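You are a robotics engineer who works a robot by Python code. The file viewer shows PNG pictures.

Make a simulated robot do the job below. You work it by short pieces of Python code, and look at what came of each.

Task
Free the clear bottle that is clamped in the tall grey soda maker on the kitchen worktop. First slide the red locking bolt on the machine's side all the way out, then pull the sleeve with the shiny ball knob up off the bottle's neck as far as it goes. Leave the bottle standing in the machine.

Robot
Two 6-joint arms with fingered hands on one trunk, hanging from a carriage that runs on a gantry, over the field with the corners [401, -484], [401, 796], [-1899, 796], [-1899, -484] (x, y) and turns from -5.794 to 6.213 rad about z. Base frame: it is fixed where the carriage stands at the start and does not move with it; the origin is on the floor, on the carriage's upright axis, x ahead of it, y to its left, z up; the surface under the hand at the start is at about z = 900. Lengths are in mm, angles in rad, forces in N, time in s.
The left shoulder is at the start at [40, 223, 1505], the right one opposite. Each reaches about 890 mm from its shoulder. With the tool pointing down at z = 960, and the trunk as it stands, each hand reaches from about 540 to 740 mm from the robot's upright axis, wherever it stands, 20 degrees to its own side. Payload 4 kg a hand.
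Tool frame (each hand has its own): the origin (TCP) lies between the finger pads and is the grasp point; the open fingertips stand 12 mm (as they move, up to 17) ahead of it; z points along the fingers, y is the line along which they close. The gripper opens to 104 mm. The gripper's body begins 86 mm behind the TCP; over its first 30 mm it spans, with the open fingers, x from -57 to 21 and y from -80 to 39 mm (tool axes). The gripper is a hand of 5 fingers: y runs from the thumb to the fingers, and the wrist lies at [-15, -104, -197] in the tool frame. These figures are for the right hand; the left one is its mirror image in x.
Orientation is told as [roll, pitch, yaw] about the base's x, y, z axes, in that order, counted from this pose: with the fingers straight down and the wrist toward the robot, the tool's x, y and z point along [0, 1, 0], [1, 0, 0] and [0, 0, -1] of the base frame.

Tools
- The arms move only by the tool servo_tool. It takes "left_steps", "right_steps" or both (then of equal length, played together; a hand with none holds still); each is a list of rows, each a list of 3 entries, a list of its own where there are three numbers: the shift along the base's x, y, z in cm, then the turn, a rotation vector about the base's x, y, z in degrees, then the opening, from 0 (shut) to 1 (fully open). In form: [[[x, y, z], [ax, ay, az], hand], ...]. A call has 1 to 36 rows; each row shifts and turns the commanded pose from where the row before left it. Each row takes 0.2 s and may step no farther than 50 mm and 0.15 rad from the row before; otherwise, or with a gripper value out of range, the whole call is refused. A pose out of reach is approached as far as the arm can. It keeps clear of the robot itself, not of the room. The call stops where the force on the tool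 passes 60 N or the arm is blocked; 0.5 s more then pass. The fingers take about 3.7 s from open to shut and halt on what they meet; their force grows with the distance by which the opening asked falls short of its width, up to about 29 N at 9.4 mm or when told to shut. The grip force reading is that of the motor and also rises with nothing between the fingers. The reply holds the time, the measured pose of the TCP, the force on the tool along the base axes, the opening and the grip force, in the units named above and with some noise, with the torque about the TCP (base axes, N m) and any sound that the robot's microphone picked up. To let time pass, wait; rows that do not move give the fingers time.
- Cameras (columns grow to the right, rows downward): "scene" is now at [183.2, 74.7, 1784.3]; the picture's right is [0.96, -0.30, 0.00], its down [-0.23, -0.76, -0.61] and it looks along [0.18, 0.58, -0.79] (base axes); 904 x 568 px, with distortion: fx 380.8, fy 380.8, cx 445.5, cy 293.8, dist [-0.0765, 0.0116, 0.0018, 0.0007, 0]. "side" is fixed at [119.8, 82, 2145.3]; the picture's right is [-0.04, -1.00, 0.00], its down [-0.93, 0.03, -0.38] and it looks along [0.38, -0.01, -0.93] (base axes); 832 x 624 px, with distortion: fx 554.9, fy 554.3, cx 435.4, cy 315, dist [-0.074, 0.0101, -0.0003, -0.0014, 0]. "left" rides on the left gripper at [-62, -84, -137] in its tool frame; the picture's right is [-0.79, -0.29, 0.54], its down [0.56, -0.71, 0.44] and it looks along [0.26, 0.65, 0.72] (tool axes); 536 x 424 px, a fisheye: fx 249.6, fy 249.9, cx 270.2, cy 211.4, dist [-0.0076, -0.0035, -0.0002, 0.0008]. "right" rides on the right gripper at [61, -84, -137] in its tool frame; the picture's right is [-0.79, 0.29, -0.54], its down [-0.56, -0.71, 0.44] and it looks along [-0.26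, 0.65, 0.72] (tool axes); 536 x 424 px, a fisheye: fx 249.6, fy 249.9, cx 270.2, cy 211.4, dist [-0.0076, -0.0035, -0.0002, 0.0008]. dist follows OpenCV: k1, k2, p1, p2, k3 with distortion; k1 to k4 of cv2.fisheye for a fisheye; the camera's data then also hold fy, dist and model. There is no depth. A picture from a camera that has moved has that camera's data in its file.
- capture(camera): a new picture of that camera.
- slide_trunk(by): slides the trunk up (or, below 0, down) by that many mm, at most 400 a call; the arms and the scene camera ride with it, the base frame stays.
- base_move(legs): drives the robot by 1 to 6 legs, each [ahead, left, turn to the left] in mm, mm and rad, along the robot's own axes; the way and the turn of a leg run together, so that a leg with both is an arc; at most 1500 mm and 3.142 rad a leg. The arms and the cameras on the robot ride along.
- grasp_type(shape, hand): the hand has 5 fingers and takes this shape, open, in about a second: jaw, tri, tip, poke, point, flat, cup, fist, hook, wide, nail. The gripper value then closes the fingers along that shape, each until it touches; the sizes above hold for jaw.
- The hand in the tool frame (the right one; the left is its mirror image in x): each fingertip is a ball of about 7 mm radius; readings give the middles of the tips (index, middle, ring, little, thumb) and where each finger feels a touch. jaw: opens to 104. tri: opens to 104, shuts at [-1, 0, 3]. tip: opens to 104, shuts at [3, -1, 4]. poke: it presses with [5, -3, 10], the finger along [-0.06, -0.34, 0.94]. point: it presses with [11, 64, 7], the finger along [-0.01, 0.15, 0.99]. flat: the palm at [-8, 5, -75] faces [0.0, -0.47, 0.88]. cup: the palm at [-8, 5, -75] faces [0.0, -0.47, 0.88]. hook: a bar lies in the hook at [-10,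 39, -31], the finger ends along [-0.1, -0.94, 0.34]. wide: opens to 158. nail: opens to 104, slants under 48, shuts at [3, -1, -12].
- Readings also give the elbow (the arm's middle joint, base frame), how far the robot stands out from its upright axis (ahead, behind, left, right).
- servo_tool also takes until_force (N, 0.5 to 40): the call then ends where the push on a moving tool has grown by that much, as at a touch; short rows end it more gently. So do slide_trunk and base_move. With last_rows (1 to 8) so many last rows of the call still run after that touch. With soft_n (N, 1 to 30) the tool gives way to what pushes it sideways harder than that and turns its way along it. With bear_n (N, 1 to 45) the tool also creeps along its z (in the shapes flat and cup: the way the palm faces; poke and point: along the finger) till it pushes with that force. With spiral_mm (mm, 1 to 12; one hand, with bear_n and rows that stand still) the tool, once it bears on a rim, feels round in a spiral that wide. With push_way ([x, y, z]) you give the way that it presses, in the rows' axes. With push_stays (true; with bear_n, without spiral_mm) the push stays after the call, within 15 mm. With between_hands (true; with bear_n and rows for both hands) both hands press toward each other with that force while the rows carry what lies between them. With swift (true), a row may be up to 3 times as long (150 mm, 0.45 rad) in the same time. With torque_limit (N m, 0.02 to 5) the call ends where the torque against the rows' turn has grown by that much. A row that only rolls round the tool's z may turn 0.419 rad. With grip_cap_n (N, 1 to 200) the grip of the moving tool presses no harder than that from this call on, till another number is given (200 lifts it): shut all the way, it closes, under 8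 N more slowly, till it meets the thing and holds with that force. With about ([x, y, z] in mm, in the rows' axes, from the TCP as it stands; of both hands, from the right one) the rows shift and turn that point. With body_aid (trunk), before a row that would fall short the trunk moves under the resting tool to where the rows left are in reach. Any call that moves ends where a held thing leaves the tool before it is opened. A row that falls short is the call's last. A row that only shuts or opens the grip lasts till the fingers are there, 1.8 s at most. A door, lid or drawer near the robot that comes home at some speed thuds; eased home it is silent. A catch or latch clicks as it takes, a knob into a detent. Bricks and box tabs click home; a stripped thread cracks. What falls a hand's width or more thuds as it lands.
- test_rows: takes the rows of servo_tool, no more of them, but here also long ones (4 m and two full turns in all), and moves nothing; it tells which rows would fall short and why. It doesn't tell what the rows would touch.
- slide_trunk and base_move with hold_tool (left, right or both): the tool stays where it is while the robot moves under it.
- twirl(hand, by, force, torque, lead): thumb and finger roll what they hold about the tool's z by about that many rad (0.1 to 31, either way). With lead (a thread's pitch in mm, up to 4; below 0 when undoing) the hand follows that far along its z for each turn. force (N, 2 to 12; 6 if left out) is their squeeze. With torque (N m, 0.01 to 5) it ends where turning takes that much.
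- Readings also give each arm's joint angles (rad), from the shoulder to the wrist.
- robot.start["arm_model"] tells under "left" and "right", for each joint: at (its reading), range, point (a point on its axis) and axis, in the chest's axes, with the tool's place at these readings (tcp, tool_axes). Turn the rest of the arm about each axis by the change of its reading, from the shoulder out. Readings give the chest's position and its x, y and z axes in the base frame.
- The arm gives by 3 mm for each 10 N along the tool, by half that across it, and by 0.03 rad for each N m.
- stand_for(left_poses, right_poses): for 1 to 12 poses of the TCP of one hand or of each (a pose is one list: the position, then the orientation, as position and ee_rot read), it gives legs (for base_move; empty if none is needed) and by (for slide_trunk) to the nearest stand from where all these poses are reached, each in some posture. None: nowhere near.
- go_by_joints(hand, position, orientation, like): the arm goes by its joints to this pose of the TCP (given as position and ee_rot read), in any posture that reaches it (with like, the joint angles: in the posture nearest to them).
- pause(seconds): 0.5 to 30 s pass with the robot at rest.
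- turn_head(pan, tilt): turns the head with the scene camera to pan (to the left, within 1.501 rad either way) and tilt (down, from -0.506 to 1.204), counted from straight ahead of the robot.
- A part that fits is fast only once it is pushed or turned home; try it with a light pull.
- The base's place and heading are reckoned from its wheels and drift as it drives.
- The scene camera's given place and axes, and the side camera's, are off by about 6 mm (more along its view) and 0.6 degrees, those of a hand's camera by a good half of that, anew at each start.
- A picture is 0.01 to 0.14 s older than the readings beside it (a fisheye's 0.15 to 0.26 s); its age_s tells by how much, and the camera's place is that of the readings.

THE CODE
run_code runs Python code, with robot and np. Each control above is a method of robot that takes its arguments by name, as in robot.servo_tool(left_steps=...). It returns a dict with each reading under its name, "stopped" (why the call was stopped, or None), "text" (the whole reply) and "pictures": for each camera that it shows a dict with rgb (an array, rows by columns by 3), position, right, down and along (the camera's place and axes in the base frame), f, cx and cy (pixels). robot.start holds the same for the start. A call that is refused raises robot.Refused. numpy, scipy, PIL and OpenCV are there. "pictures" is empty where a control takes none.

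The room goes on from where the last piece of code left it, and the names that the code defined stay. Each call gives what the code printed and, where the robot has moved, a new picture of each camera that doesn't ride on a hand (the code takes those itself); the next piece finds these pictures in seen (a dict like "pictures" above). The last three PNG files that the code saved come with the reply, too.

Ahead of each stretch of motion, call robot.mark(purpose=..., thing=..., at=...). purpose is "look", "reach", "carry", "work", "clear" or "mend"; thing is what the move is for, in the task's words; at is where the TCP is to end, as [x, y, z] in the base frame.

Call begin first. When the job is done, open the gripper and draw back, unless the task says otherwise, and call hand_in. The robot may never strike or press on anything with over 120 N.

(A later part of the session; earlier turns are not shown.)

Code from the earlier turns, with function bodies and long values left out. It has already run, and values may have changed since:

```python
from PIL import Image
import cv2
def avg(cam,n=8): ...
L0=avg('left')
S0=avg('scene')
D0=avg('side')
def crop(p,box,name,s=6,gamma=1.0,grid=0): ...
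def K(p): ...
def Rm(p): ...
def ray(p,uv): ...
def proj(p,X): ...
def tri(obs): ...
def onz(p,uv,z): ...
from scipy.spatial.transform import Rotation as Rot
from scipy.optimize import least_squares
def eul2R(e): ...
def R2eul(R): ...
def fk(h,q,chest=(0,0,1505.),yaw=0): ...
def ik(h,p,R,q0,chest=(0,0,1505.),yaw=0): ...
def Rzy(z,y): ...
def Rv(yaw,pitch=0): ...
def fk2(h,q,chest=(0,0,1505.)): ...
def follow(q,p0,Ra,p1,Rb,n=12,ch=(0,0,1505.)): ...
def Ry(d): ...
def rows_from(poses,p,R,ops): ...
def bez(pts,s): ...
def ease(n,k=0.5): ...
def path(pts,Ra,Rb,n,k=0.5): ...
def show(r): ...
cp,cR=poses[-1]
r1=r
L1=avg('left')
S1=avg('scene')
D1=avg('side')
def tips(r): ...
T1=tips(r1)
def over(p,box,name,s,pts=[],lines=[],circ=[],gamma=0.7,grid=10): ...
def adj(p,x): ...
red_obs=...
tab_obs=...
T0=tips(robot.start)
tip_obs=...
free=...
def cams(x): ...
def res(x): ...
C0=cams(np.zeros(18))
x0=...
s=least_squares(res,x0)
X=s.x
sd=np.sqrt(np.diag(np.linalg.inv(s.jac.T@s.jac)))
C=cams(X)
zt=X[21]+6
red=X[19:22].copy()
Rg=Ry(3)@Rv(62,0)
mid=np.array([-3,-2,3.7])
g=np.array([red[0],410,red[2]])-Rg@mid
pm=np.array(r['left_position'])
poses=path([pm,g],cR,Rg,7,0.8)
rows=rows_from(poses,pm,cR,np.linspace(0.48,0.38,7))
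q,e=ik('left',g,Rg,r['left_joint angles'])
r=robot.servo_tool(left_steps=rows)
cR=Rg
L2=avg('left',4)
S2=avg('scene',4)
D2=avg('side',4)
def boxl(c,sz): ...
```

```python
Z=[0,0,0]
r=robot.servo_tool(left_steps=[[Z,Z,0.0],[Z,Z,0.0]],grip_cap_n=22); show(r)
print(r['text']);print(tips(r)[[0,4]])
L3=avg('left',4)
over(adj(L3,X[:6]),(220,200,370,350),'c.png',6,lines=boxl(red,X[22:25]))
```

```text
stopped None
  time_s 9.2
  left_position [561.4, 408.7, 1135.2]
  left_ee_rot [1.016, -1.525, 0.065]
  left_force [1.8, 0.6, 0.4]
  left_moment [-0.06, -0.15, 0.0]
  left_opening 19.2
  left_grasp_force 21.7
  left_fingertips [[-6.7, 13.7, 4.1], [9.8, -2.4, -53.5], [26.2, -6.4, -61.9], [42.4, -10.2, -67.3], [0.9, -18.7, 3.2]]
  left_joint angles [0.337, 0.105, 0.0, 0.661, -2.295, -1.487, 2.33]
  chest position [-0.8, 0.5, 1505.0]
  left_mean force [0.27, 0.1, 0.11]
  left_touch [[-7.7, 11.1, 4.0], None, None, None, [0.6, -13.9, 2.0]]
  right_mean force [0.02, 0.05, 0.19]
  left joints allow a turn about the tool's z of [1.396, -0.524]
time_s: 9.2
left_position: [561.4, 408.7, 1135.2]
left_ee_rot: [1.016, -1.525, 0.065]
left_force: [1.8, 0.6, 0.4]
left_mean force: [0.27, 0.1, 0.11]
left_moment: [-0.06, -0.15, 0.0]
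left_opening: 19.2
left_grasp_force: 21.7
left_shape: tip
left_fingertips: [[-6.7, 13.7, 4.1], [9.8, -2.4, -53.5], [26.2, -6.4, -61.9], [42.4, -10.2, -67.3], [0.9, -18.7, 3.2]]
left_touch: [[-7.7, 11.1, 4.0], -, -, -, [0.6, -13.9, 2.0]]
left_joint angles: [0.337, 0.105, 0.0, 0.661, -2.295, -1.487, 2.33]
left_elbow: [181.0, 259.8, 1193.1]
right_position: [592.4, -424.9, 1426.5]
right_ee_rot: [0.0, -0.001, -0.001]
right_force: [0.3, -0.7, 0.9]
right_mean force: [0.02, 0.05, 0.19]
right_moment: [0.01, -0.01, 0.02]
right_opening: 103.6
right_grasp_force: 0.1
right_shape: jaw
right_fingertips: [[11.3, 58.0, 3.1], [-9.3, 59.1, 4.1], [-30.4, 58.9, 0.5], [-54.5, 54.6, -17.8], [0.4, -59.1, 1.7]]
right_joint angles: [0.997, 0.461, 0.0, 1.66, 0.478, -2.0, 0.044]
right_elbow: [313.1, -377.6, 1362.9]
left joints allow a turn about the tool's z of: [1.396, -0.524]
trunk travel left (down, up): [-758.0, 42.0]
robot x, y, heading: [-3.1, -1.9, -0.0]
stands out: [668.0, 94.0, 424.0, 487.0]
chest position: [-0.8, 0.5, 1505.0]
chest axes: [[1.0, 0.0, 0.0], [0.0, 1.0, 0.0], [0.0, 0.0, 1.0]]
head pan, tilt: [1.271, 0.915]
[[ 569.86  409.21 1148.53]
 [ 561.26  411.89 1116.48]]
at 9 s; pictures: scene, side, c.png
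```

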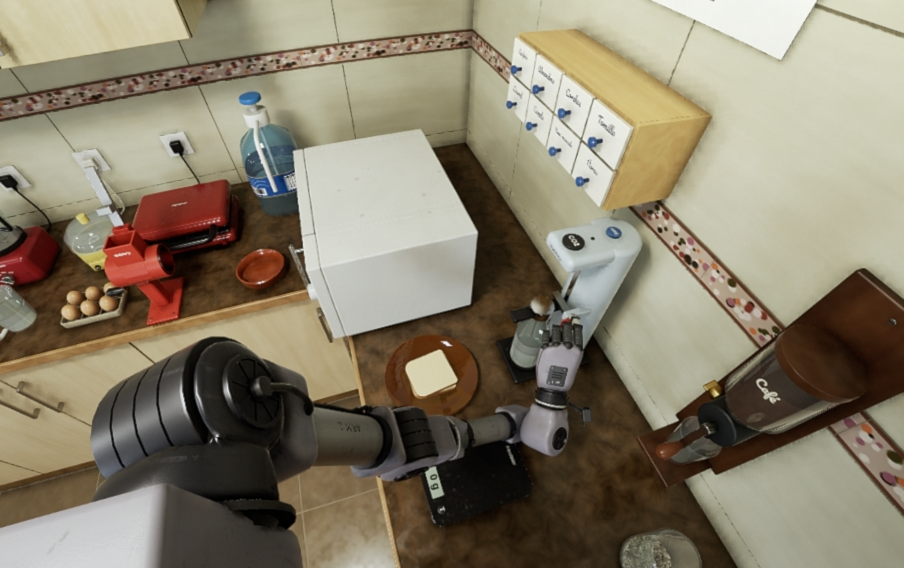

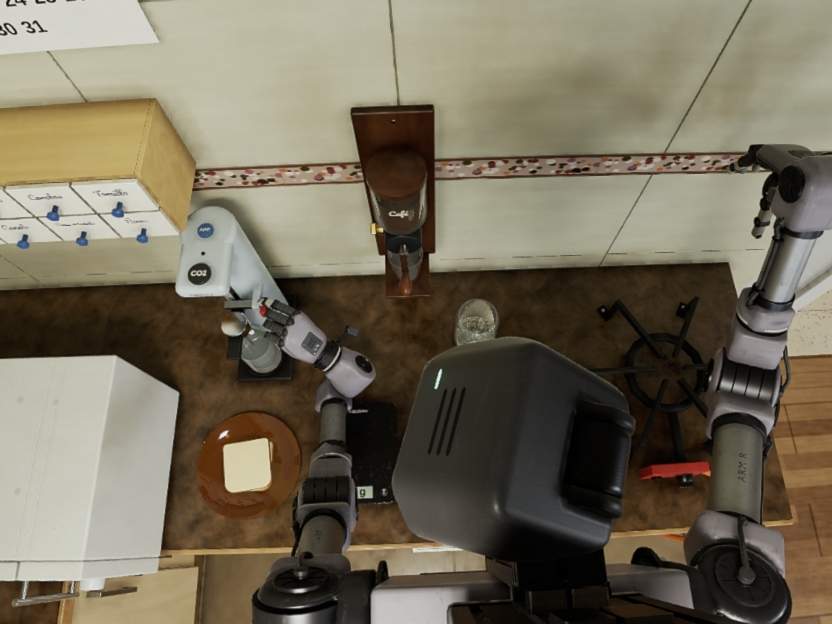

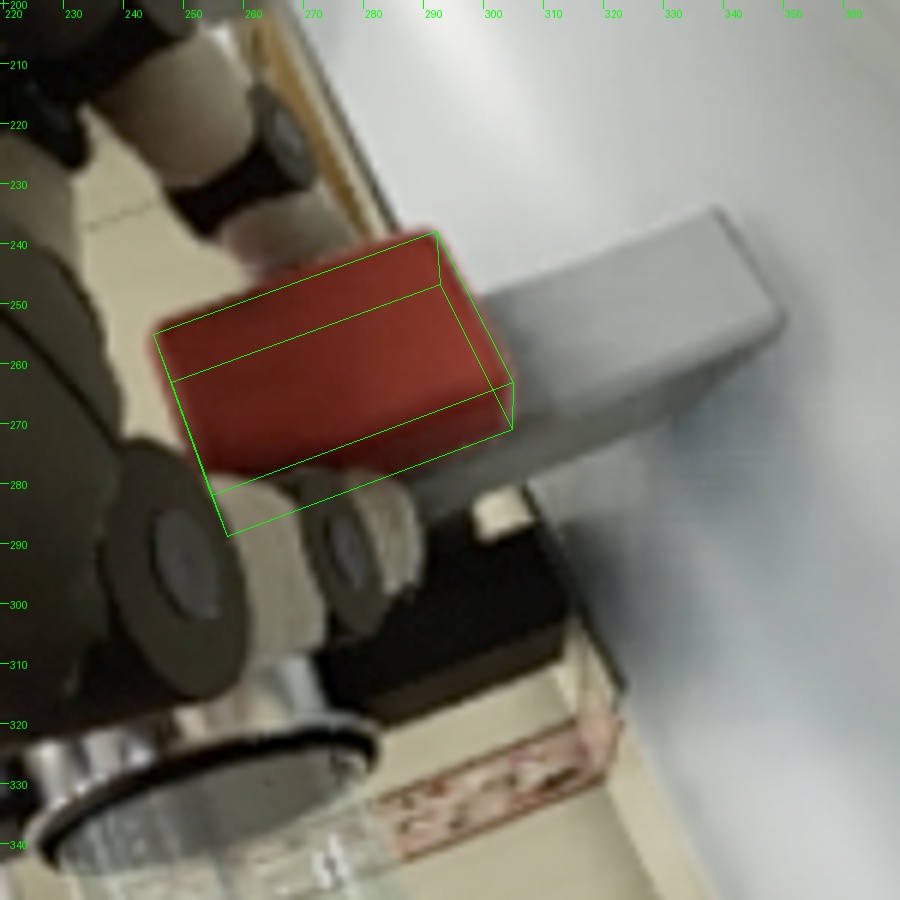

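```python
robot.mark(purpose='work',thing='red locking bolt',at=[561.4,362.0,1135.2])
st=[0.15,0.25]+[0.4]*7+[0.25]+[0.15]*16
r=robot.servo_tool(left_steps=[[[0,-d,0],Z,0.0] for d in st],until_force=9); show(r)
def look(n=4):
    global Lc,Sc,Dc
    Lc=adj(avg('left',n),X[:6]);Sc=adj(avg('scene',n),X[6:12]);Dc=adj(avg('side',n),X[12:18])
look()
dy=r['left_position'][1]-408.7;print(dy)
over(Lc,(200,180,400,380),'c.png',5,lines=boxl(red+[0,dy,0],X[22:25]))
crop(Sc,(500,270,620,390),'a.png',7,0.7,10)
crop(Dc,(210,270,330,385),'b.png',7,0.7,10)
```

```text
stopped None
  time_s 14.8
  left_position [565.6, 353.8, 1134.9]
  left_ee_rot [1.087, -1.522, -0.002]
  left_force [1.7, 7.5, 0.1]
  left_moment [0.05, -0.1, 0.06]
  left_opening 17.8
  left_grasp_force 22.3
  left_fingertips [[-6.7, 13.7, 4.1], [10.2, -2.6, -58.3], [27.1, -3.7, -65.7], [43.9, -7.1, -70.4], [-0.8, -18.3, 2.7]]
  left_joint angles [0.351, 0.012, 0.0, 0.641, -2.349, -1.546, 2.281]
  chest position [-0.7, 1.0, 1505.1]
  left_touch [[-7.2, 9.6, 3.8], None, None, None, [0.5, -14.6, 2.7]]
  left joints allow a turn about the tool's z of [1.396, -0.524]
-54.89999999999998
at 15 s; pictures: scene, side, c.png, a.png, b.png
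```

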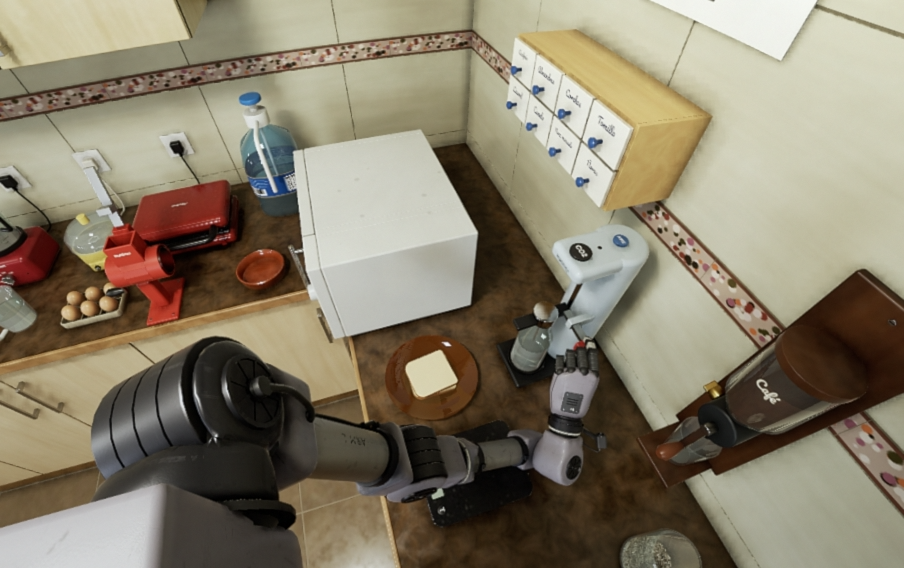

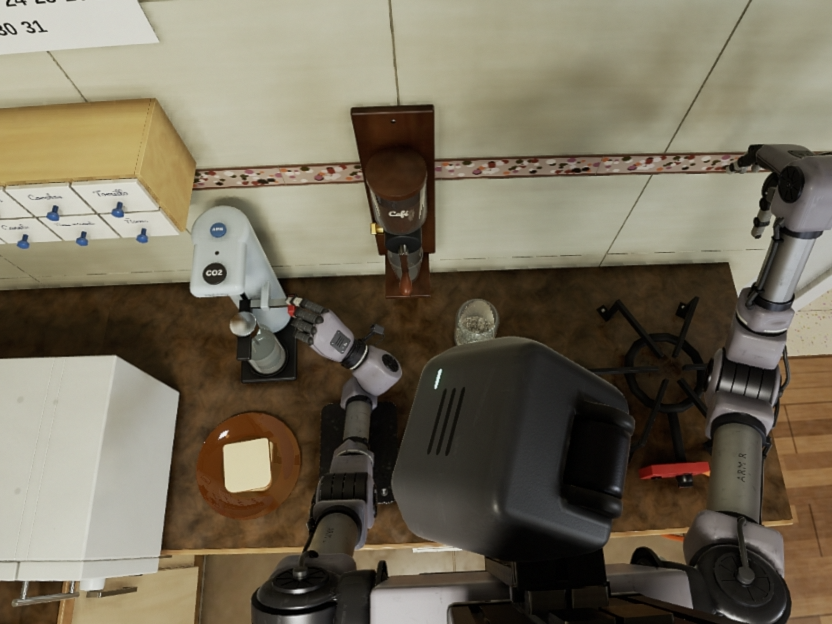

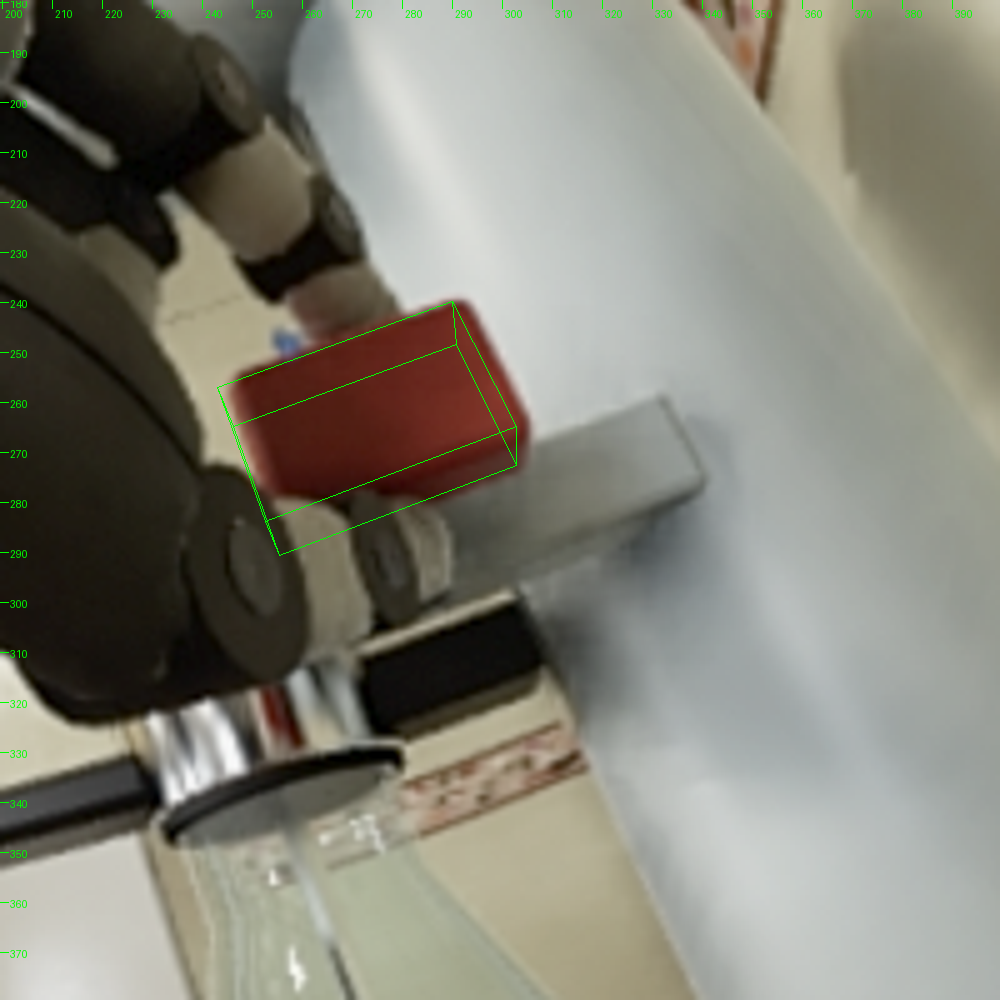

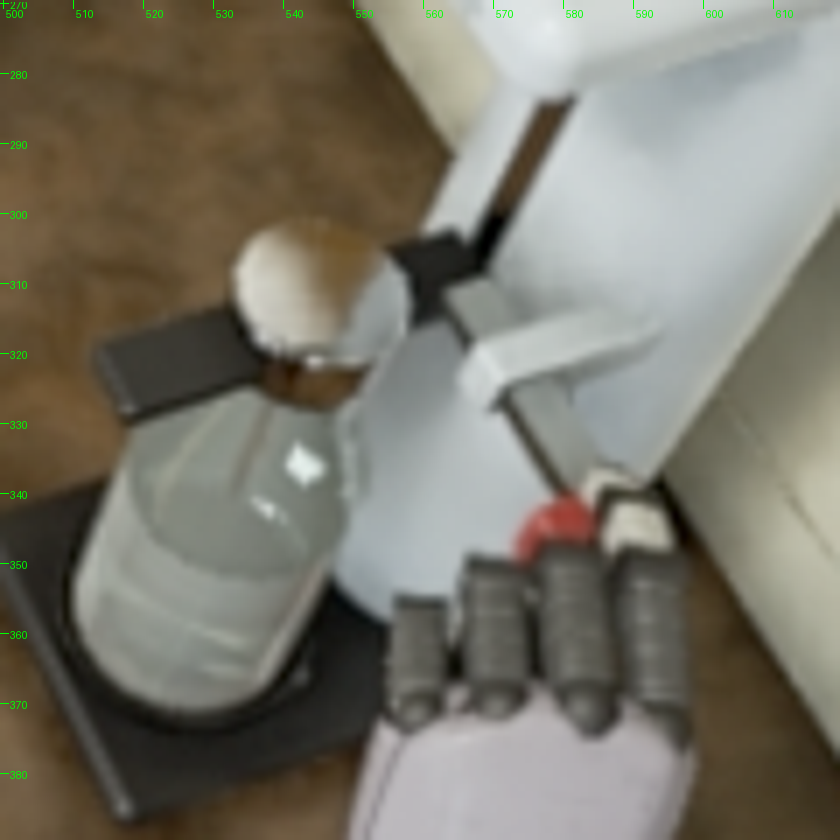

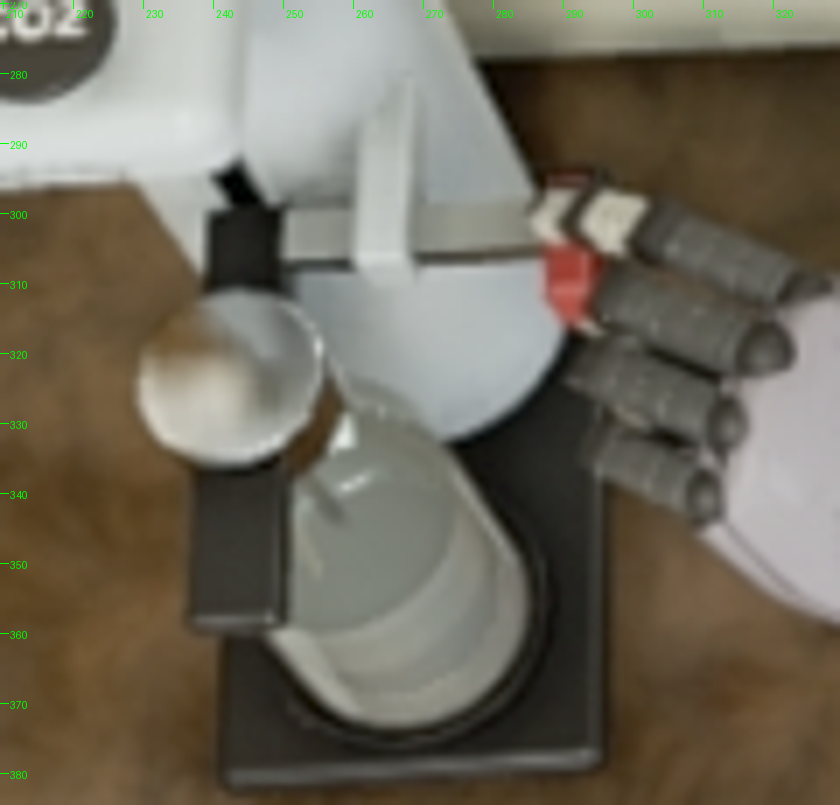

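```python
look(8)
crop(Dc,(175,190,315,390),'b.png',6,0.7,10)
crop(Sc,(485,210,665,400),'a.png',6,0.7,10)
crop(Lc,(0,0,536,424),'c.png',2,0.8,50)
def blob(p,c,rad,fn):
    a=p['rgb'].astype(float);ys,xs=np.mgrid[:a.shape[0],:a.shape[1]]
    m=(fn(a)&(np.hypot(xs-c[0],ys-c[1])<rad)).astype(np.uint8)
    h=cv2.convexHull(cv2.findNonZero(m));M=cv2.moments(h);return (M['m10']/M['m00'],M['m01']/M['m00'])
dark=lambda a:a.sum(2)<330
blue=lambda a:a[...,2]-a[...,0]>35
for nm,(S,D),cs in (('before',(C['S'],C['D']),[(573,241.4),(199,273),(613,232),(205,230)]),('now',(Sc,Dc),[(580,251),(214,273),(620,240),(218,229)])):
    u=[blob(S,cs[0],14,dark),blob(D,cs[1],14,dark),blob(S,cs[2],12,blue),blob(D,cs[3],12,blue)]
    print(nm,np.round(u,1).tolist(),tri([(S,u[0]),(D,u[1])]),tri([(S,u[2]),(D,u[3])]))
```

```text
before [[573.1, 241.8], [199.1, 273.6], [612.9, 232.4], [205.5, 230.2]] (array([ 553.5,  467.3, 1313. ]), [array([-0.2, -0. ]), array([ 0.1, -0.1])]) (array([ 638. ,  467.1, 1313.3]), [array([0.1, 0. ]), array([-0. ,  0.1])])
now [[580.5, 251.9], [214.5, 273.3], [620.0, 240.8], [218.0, 230.1]] (array([ 550.6,  439. , 1317.2]), [array([-0.2, -0.1]), array([ 0.1, -0.1])]) (array([ 635.5,  443.2, 1316.2]), [array([-0., -0.]), array([ 0.1, -0. ])])
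at 15 s; pictures: b.png, a.png, c.png
```

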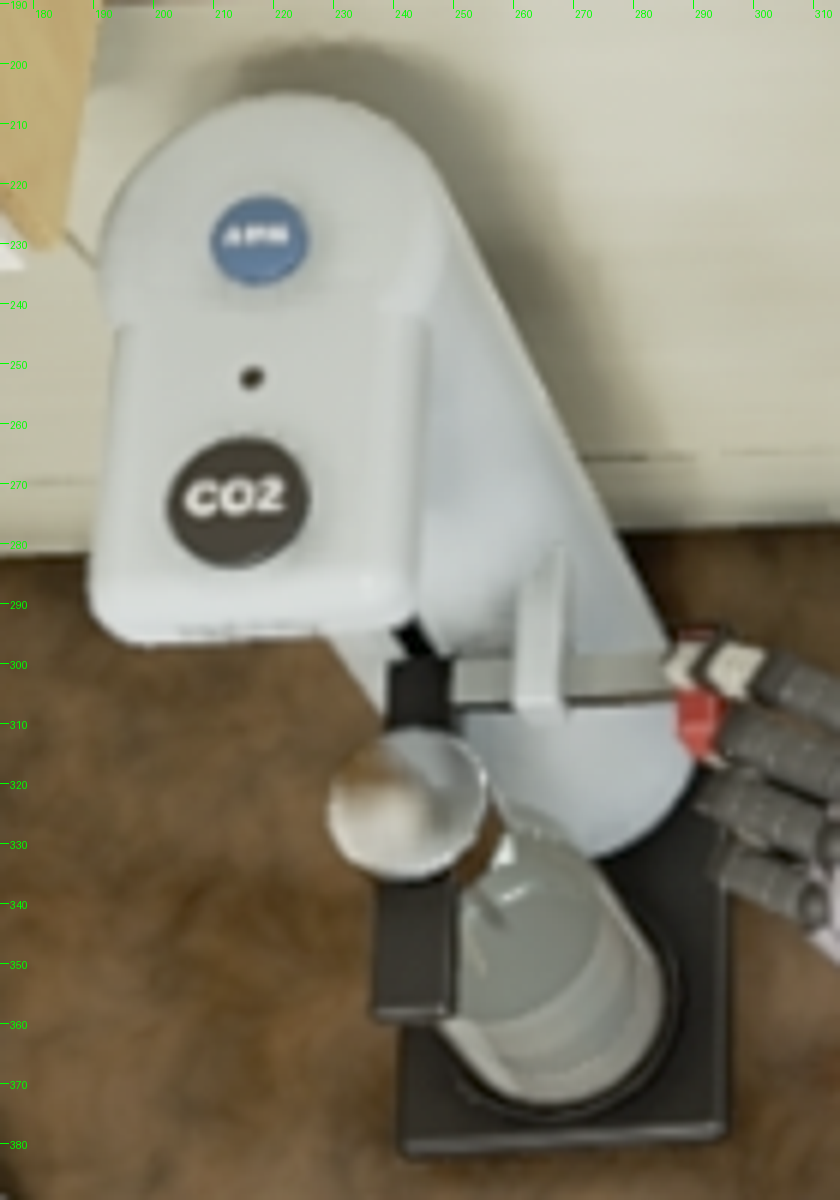

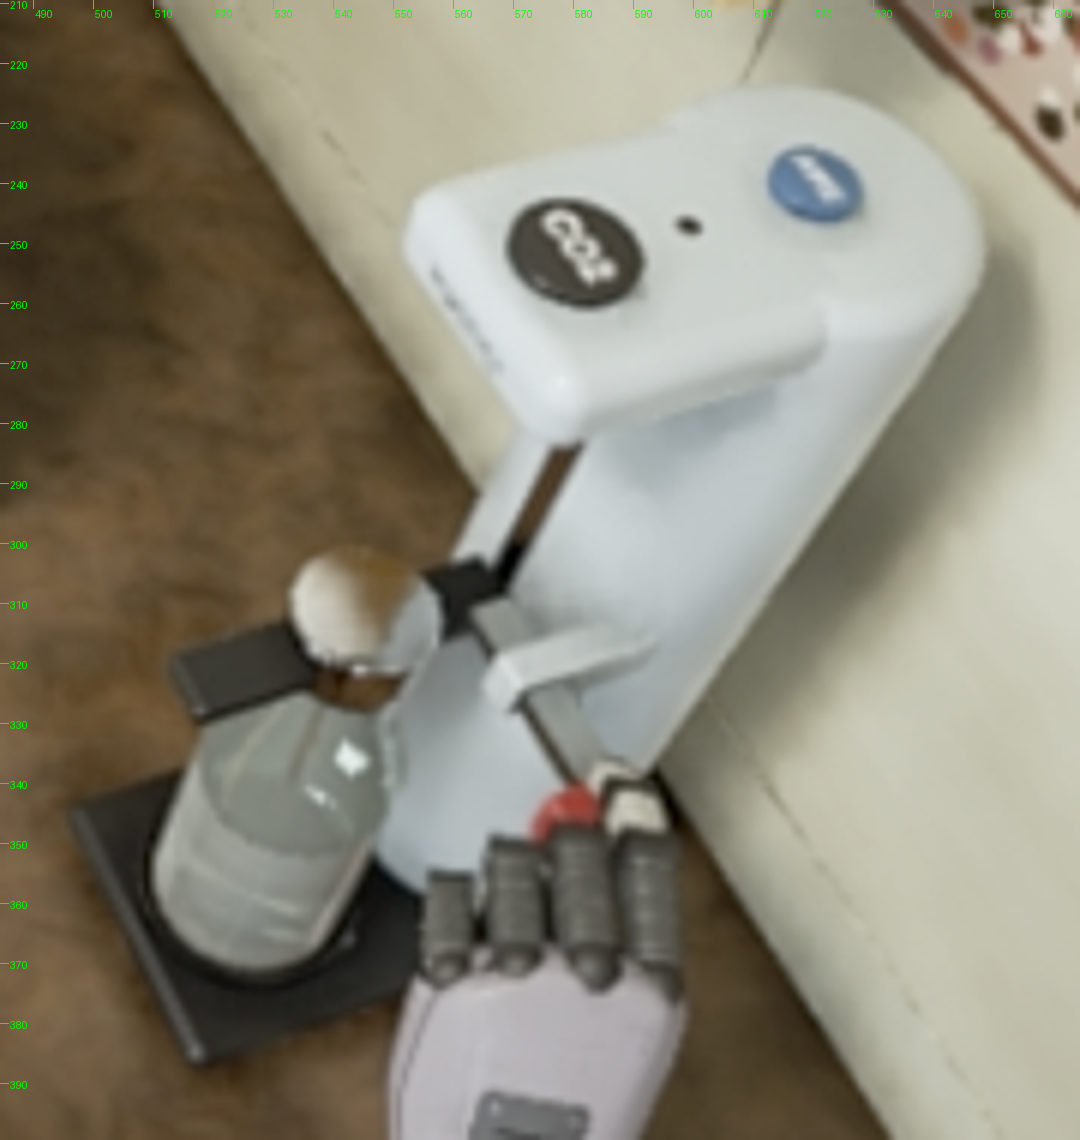

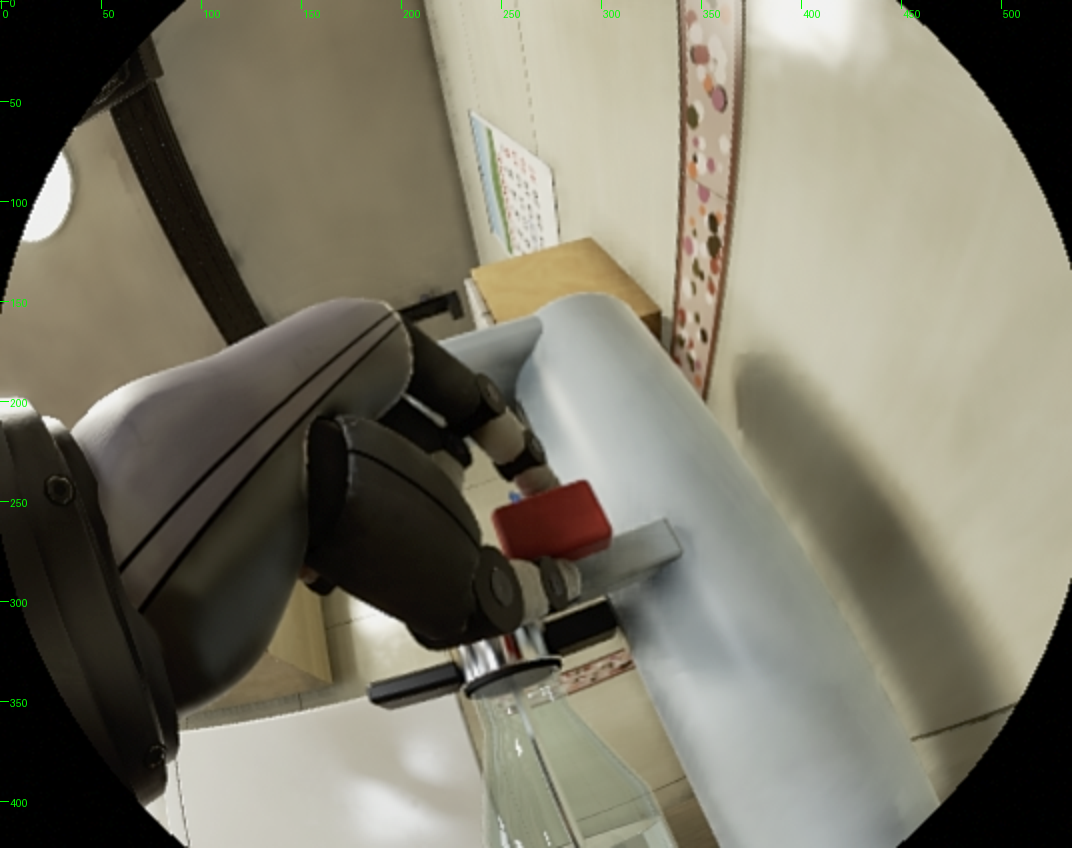

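```python
M0={'co2':np.array([553.5,467.3,1313.]),'app':np.array([638,467.1,1313.3]),
'bFR':tri([(C['D'],(289.7,377.5)),(C['S'],(515.6,380.7))])[0],'bFL':tri([(C['D'],(238.5,379)),(C['S'],(497,342))])[0],
'tFR':tri([(C['D'],(239.5,358.3)),(C['S'],(514.2,321))])[0],'tFL':tri([(C['D'],(226,358.7)),(C['S'],(509,311.3))])[0],
'br':tri([(C['D'],(251.5,307)),(C['S'],(563.5,311.5))])[0]}
print(M0)
piv=np.array([566,406.,900])
def fitpose(obs,flat=False):
    def T(x,P): return Rot.from_euler('xyz',x[3:],degrees=True).apply(P-piv)+piv+x[:3]
    def f(x):
        o=np.concatenate([proj(c,T(x,M0[k]))[0]-uv for k,c,uv in obs])
        return np.r_[o,x[2]*3,x[4]*5,x[3]*(50 if flat else 0)]
    s=least_squares(f,np.zeros(6));return s.x,np.sqrt(np.mean(s.fun**2)),T
obs=[('co2',Sc,(580.5,251.9)),('co2',Dc,(214.5,273.3)),('app',Sc,(620,240.8)),('app',Dc,(218,230.1)),('bFR',Dc,(294.5,377.5)),('bFR',Sc,(517.5,385.3)),('bFL',Dc,(242,380)),('bFL',Sc,(497.5,344.5)),('tFR',Dc,(249.7,358.3)),('tFR',Sc,(517.7,328.7)),('tFL',Dc,(236.5,358.7)),('tFL',Sc,(513,319)),('br',Dc,(260.3,307)),('br',Sc,(566.5,318.5))]
x,e,T=fitpose(obs);print(x,e)
Rx=Rot.from_euler('xyz',x[3:],degrees=True)
inv=lambda P:Rx.inv().apply(P-piv-x[:3])+piv
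be=tri([(Dc,(249.7,306.5)),(Sc,(563,310.7))]);print('bar end',be,inv(be[0]), 'before',tri([(C['D'],(223.5,307.3)),(C['S'],(551.5,292))]))
gm=inv(np.array(r['left_position']));print('tcp in machine',gm)
xf=x.copy();xf[3:5]=0;xf[2]=0;print('tcp when flat',T(xf,gm),T(xf,gm)-r['left_position'])
```

```text
{'co2': array([ 553.5,  467.3, 1313. ]), 'app': array([ 638. ,  467.1, 1313.3]), 'bFR': array([478.9, 404.1, 923. ]), 'bFL': array([484.7, 529.8, 903. ]), 'tFR': array([ 462.6,  451.6, 1124.4]), 'tFL': array([ 463.5,  479.4, 1121.5]), 'br': array([ 561.1,  429.8, 1146. ])}
[-0.13 -6.82 -0.01  2.68 -0.03  1.97] 0.3904803013036207
bar end (array([ 563.7,  434.9, 1142.4]), [array([-0.1,  0.2]), array([ 0.2, -0. ])]) [ 565.18  453.08 1140.47] before (array([ 567.5,  490.4, 1135.3]), [array([-0. ,  0.1]), array([0., 0.])])
tcp in machine [ 564.28  371.7  1136.78]
tcp when flat [ 565.33  364.84 1136.78] [-0.27 11.04  1.88]
at 15 s; pictures: none, as the robot has not moved
```

```python
robot.mark(purpose='mend',thing='soda maker',at=[565.3,364.5,1136.0])
w=np.array([1,2,2,2,2,1.5,1,1]);w=w/w.sum()
r=robot.servo_tool(left_steps=[[[0.28*a,1.25*a,0.08*a],Z,0.0] for a in w]+[[Z,Z,0.0]]*3); show(r)
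look(6)
u=[blob(Sc,(575,245),15,dark),blob(Dc,(203,273),16,dark),blob(Sc,(614,234),14,blue),blob(Dc,(208,230),14,blue)]
print(np.round(u,1).tolist(),tri([(Sc,u[0]),(Dc,u[1])]),tri([(Sc,u[2]),(Dc,u[3])]))
print('expected flat',T(xf,M0['co2']),T(xf,M0['app']))
crop(Dc,(175,190,315,390),'b.png',6,0.7,10)
crop(Sc,(485,210,665,400),'a.png',6,0.7,10)
```

```text
stopped None
  time_s 17.0
  left_position [563.7, 363.0, 1134.0]
  left_ee_rot [0.981, -1.523, 0.106]
  left_force [-4.1, -1.7, 0.0]
  left_moment [-0.11, -0.09, 0.03]
  left_opening 17.9
  left_grasp_force 22.0
  left_fingertips [[-6.7, 13.7, 4.1], [10.2, -2.6, -58.3], [27.1, -3.7, -65.7], [43.9, -7.1, -70.4], [-0.4, -17.6, 2.9]]
  left_joint angles [0.349, 0.026, 0.0, 0.653, -2.339, -1.531, 2.285]
  chest position [-1.2, 0.4, 1505.1]
  left_mean force [-4.34, -1.65, -0.08]
  left_touch [[-7.1, 10.8, 4.3], None, None, None, [-0.2, -14.1, 2.7]]
  right_mean force [-0.07, 0.11, -0.4]
  left joints allow a turn about the tool's z of [1.396, -0.524]
[[574.7, 248.6], [207.7, 276.6], [612.4, 235.9], [209.6, 233.9]] (array([ 548. ,  452.3, 1311.4]), [array([-0.3, -0. ]), array([ 0.2, -0.2])]) (array([ 629.8,  458.3, 1314.2]), [array([-0., -0.]), array([0., 0.])])
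expected flat [ 551.27  460.01 1313.  ] [ 635.72  462.72 1313.3 ]
at 17 s; pictures: scene, side, b.png, a.png
```

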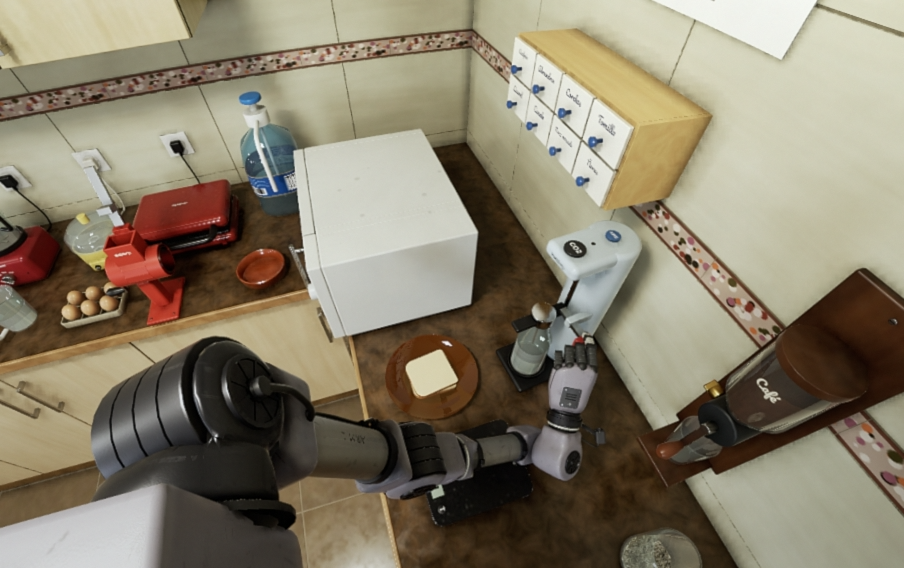

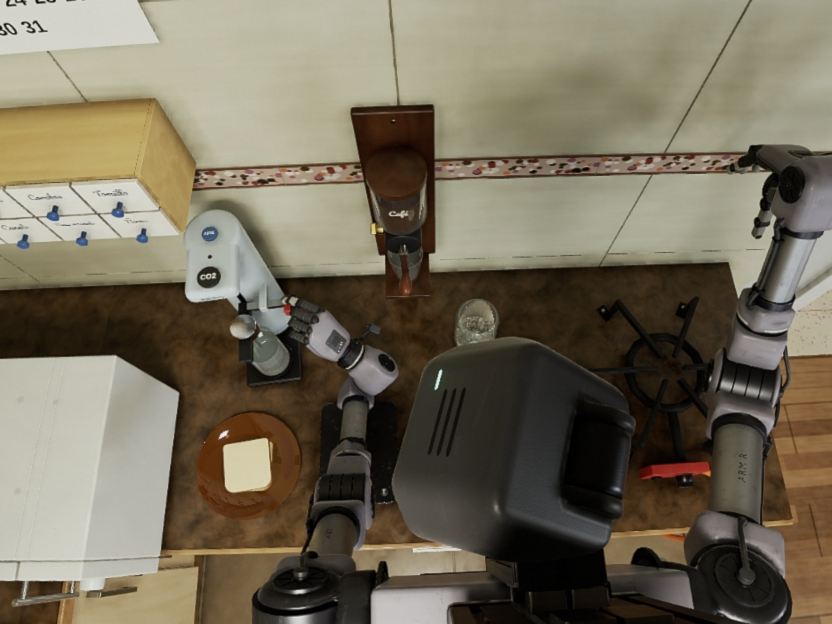

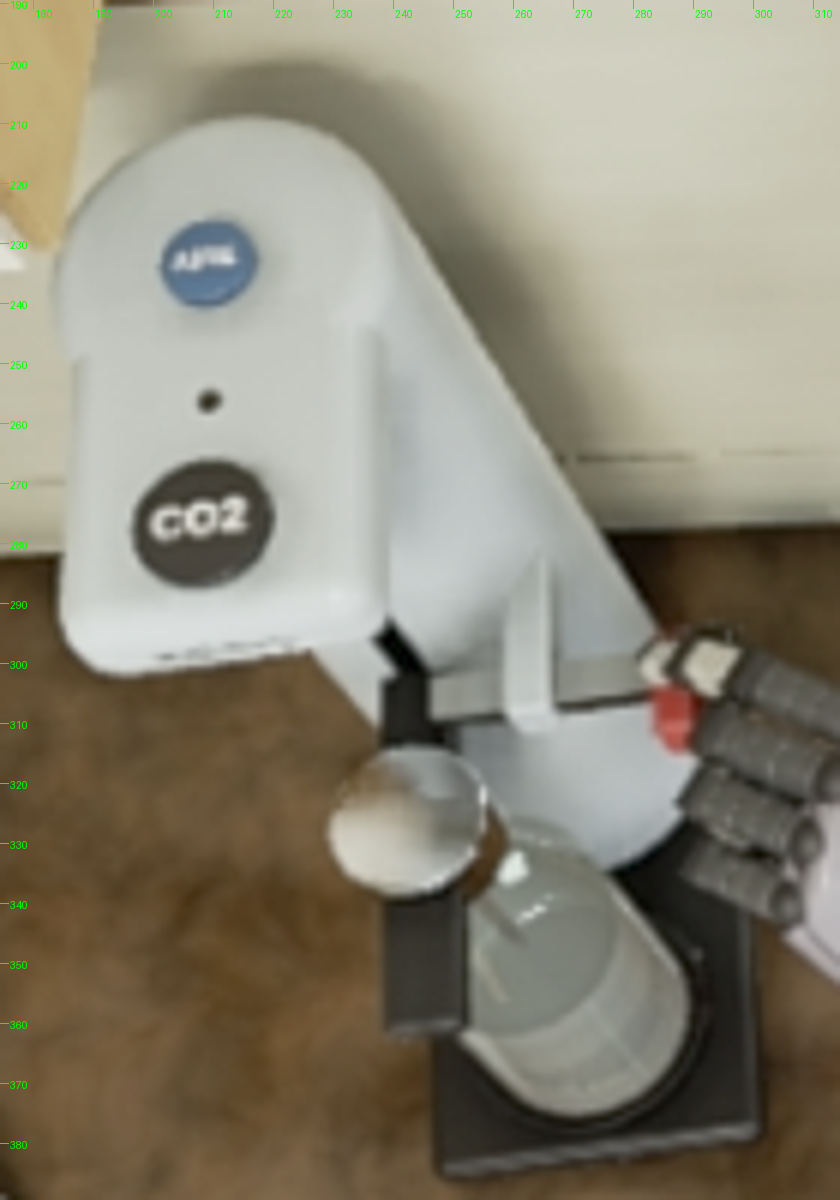

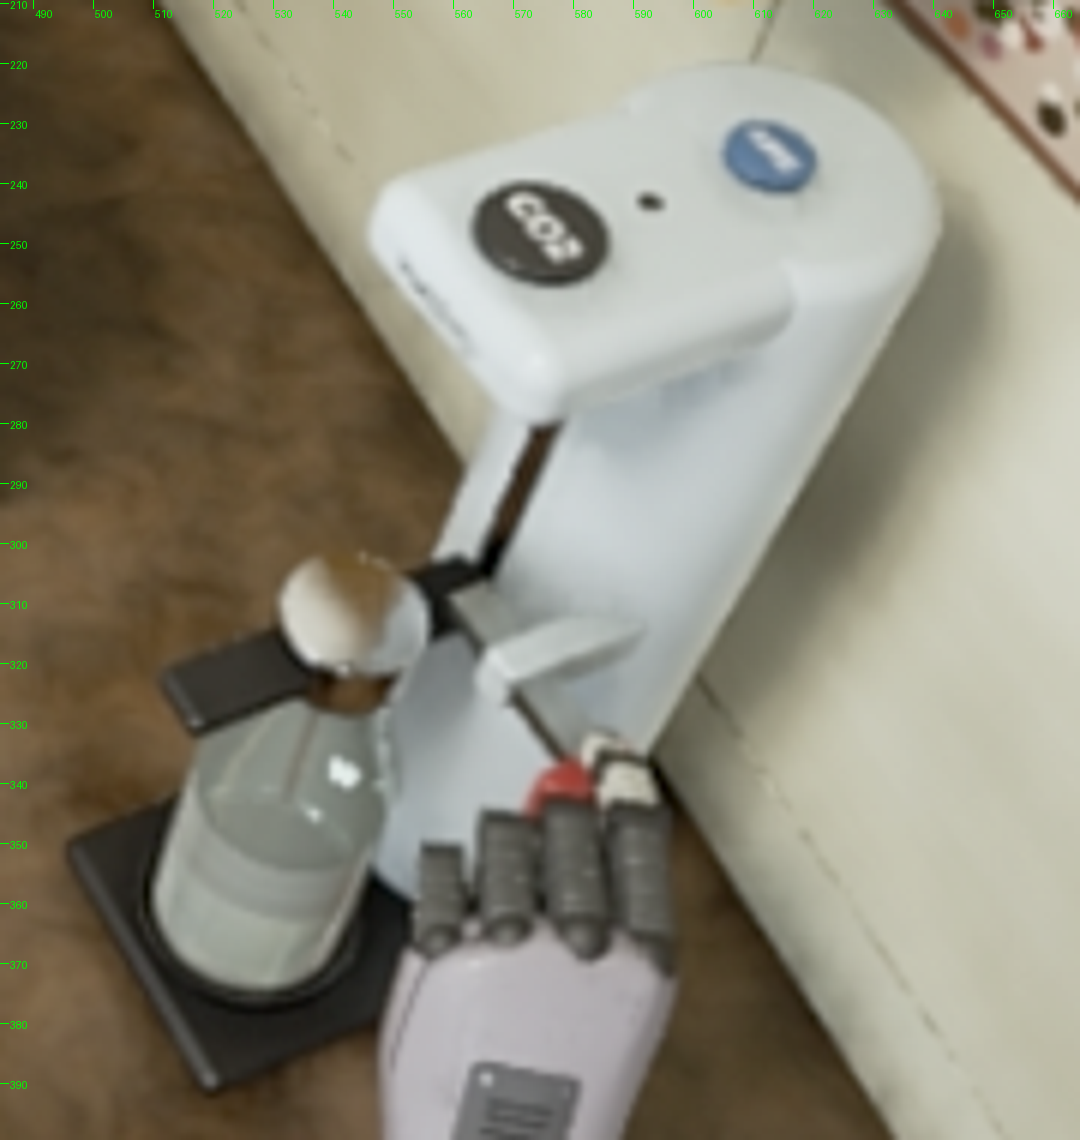

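```python
obs=[('co2',Sc,u[0]),('co2',Dc,u[1]),('app',Sc,u[2]),('app',Dc,u[3]),('bFR',Dc,(300,377.5)),('bFR',Sc,(519.7,389.7)),('bFL',Dc,(248.5,384)),('bFL',Sc,(496.7,351)),('tFR',Dc,(251.7,360.3)),('tFR',Sc,(517.3,331)),('tFL',Dc,(238.3,361.7)),('tFL',Sc,(511.3,322)),('br',Dc,(258.7,308.8)),('br',Sc,(565.5,318.5))]
x,e,T=fitpose(obs);print(x,e)
x,e,T=fitpose(obs,True);print(x,e)
Rx=Rot.from_euler('xyz',x[3:],degrees=True)
zt=1139
print('bar end now',inv(onz(Dc,(246,309.3),zt)),inv(onz(Sc,(559.5,308.7),zt)),'before',onz(C['D'],(223.5,307.3),zt),onz(C['S'],(551.5,292),zt))
print('tcp in machine',inv(np.array(r['left_position'])))
print('machine centre moved',T(x,np.array([588,466,900.]))-[588,466,900])
```

```text
[ -1.27 -16.85  -0.02  -0.36   0.03   5.12] 0.3232259743363804
[ -1.06 -15.1   -0.02  -0.     0.     5.6 ] 0.3872714762952918
bar end now [ 565.84  458.16 1139.02] [ 565.71  457.87 1139.02] before [ 565.9  488.8 1139. ] [ 565.2  488.  1139. ]
tcp in machine [ 562.03  378.35 1134.01]
machine centre moved [ -7.02 -13.24  -0.02]
at 17 s; pictures: none, as the robot has not moved
```

```python
robot.mark(purpose='work',thing='red locking bolt',at=[564.0,357.0,1134.5])
st=[0.12,0.15,0.15,0.13,0.1,0.08,0.06,0.06,0.05,0.05]
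r=robot.servo_tool(left_steps=[[[-0.28*d,-d,0],Z,0.0] for d in st]+[[Z,Z,0.0]]*3,until_force=7); show(r)
look(6)
u=[blob(Sc,(575,248),15,dark),blob(Dc,(208,276),16,dark),blob(Sc,(613,235),14,blue),blob(Dc,(210,233),14,blue)]
print(np.round(u,1).tolist(),tri([(Sc,u[0]),(Dc,u[1])]),tri([(Sc,u[2]),(Dc,u[3])]))
print('tcp in machine',inv(np.array(r['left_position'])))
crop(Dc,(175,190,315,390),'b.png',6,0.7,10)
crop(Sc,(485,210,665,400),'a.png',6,0.7,10)
crop(Lc,(160,220,360,400),'c.png',5,0.7,10)
```

```text
stopped stopped in row 11 (left hand): the force on the tool changed by as much as was asked; the commanded pose now lies on the row's line, as far along as the tool got
  time_s 19.8
  left_position [563.5, 357.4, 1133.9]
  left_ee_rot [0.944, -1.526, 0.144]
  left_force [2.1, 2.0, -0.1]
  left_moment [-0.07, -0.12, 0.05]
  left_opening 17.9
  left_grasp_force 22.2
  left_fingertips [[-6.7, 13.7, 4.1], [10.2, -2.6, -58.3], [27.1, -3.7, -65.7], [43.9, -7.1, -70.4], [-0.2, -19.5, 3.2]]
  left_joint angles [0.351, 0.017, 0.0, 0.646, -2.34, -1.541, 2.285]
  chest position [-0.7, 0.6, 1505.1]
  left_touch [[-7.0, 9.7, 4.4], None, None, None, [-0.5, -14.3, 3.6]]
  left joints allow a turn about the tool's z of [1.396, -0.524]
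  stopped in row 11 (left hand) the force on the tool changed by as much as was asked; the commanded pose now lies on the row's line, as far along as the tool got
[[574.3, 249.1], [208.5, 276.8], [612.2, 236.1], [209.6, 233.9]] (array([ 546.1,  449.9, 1314. ]), [array([-0.1, -0. ]), array([ 0.1, -0.1])]) (array([ 629.1,  457.7, 1315.3]), [array([-0.1, -0. ]), array([ 0.1, -0. ])])
tcp in machine [ 561.29  372.79 1133.91]
at 20 s; pictures: scene, side, b.png, a.png, c.png
```

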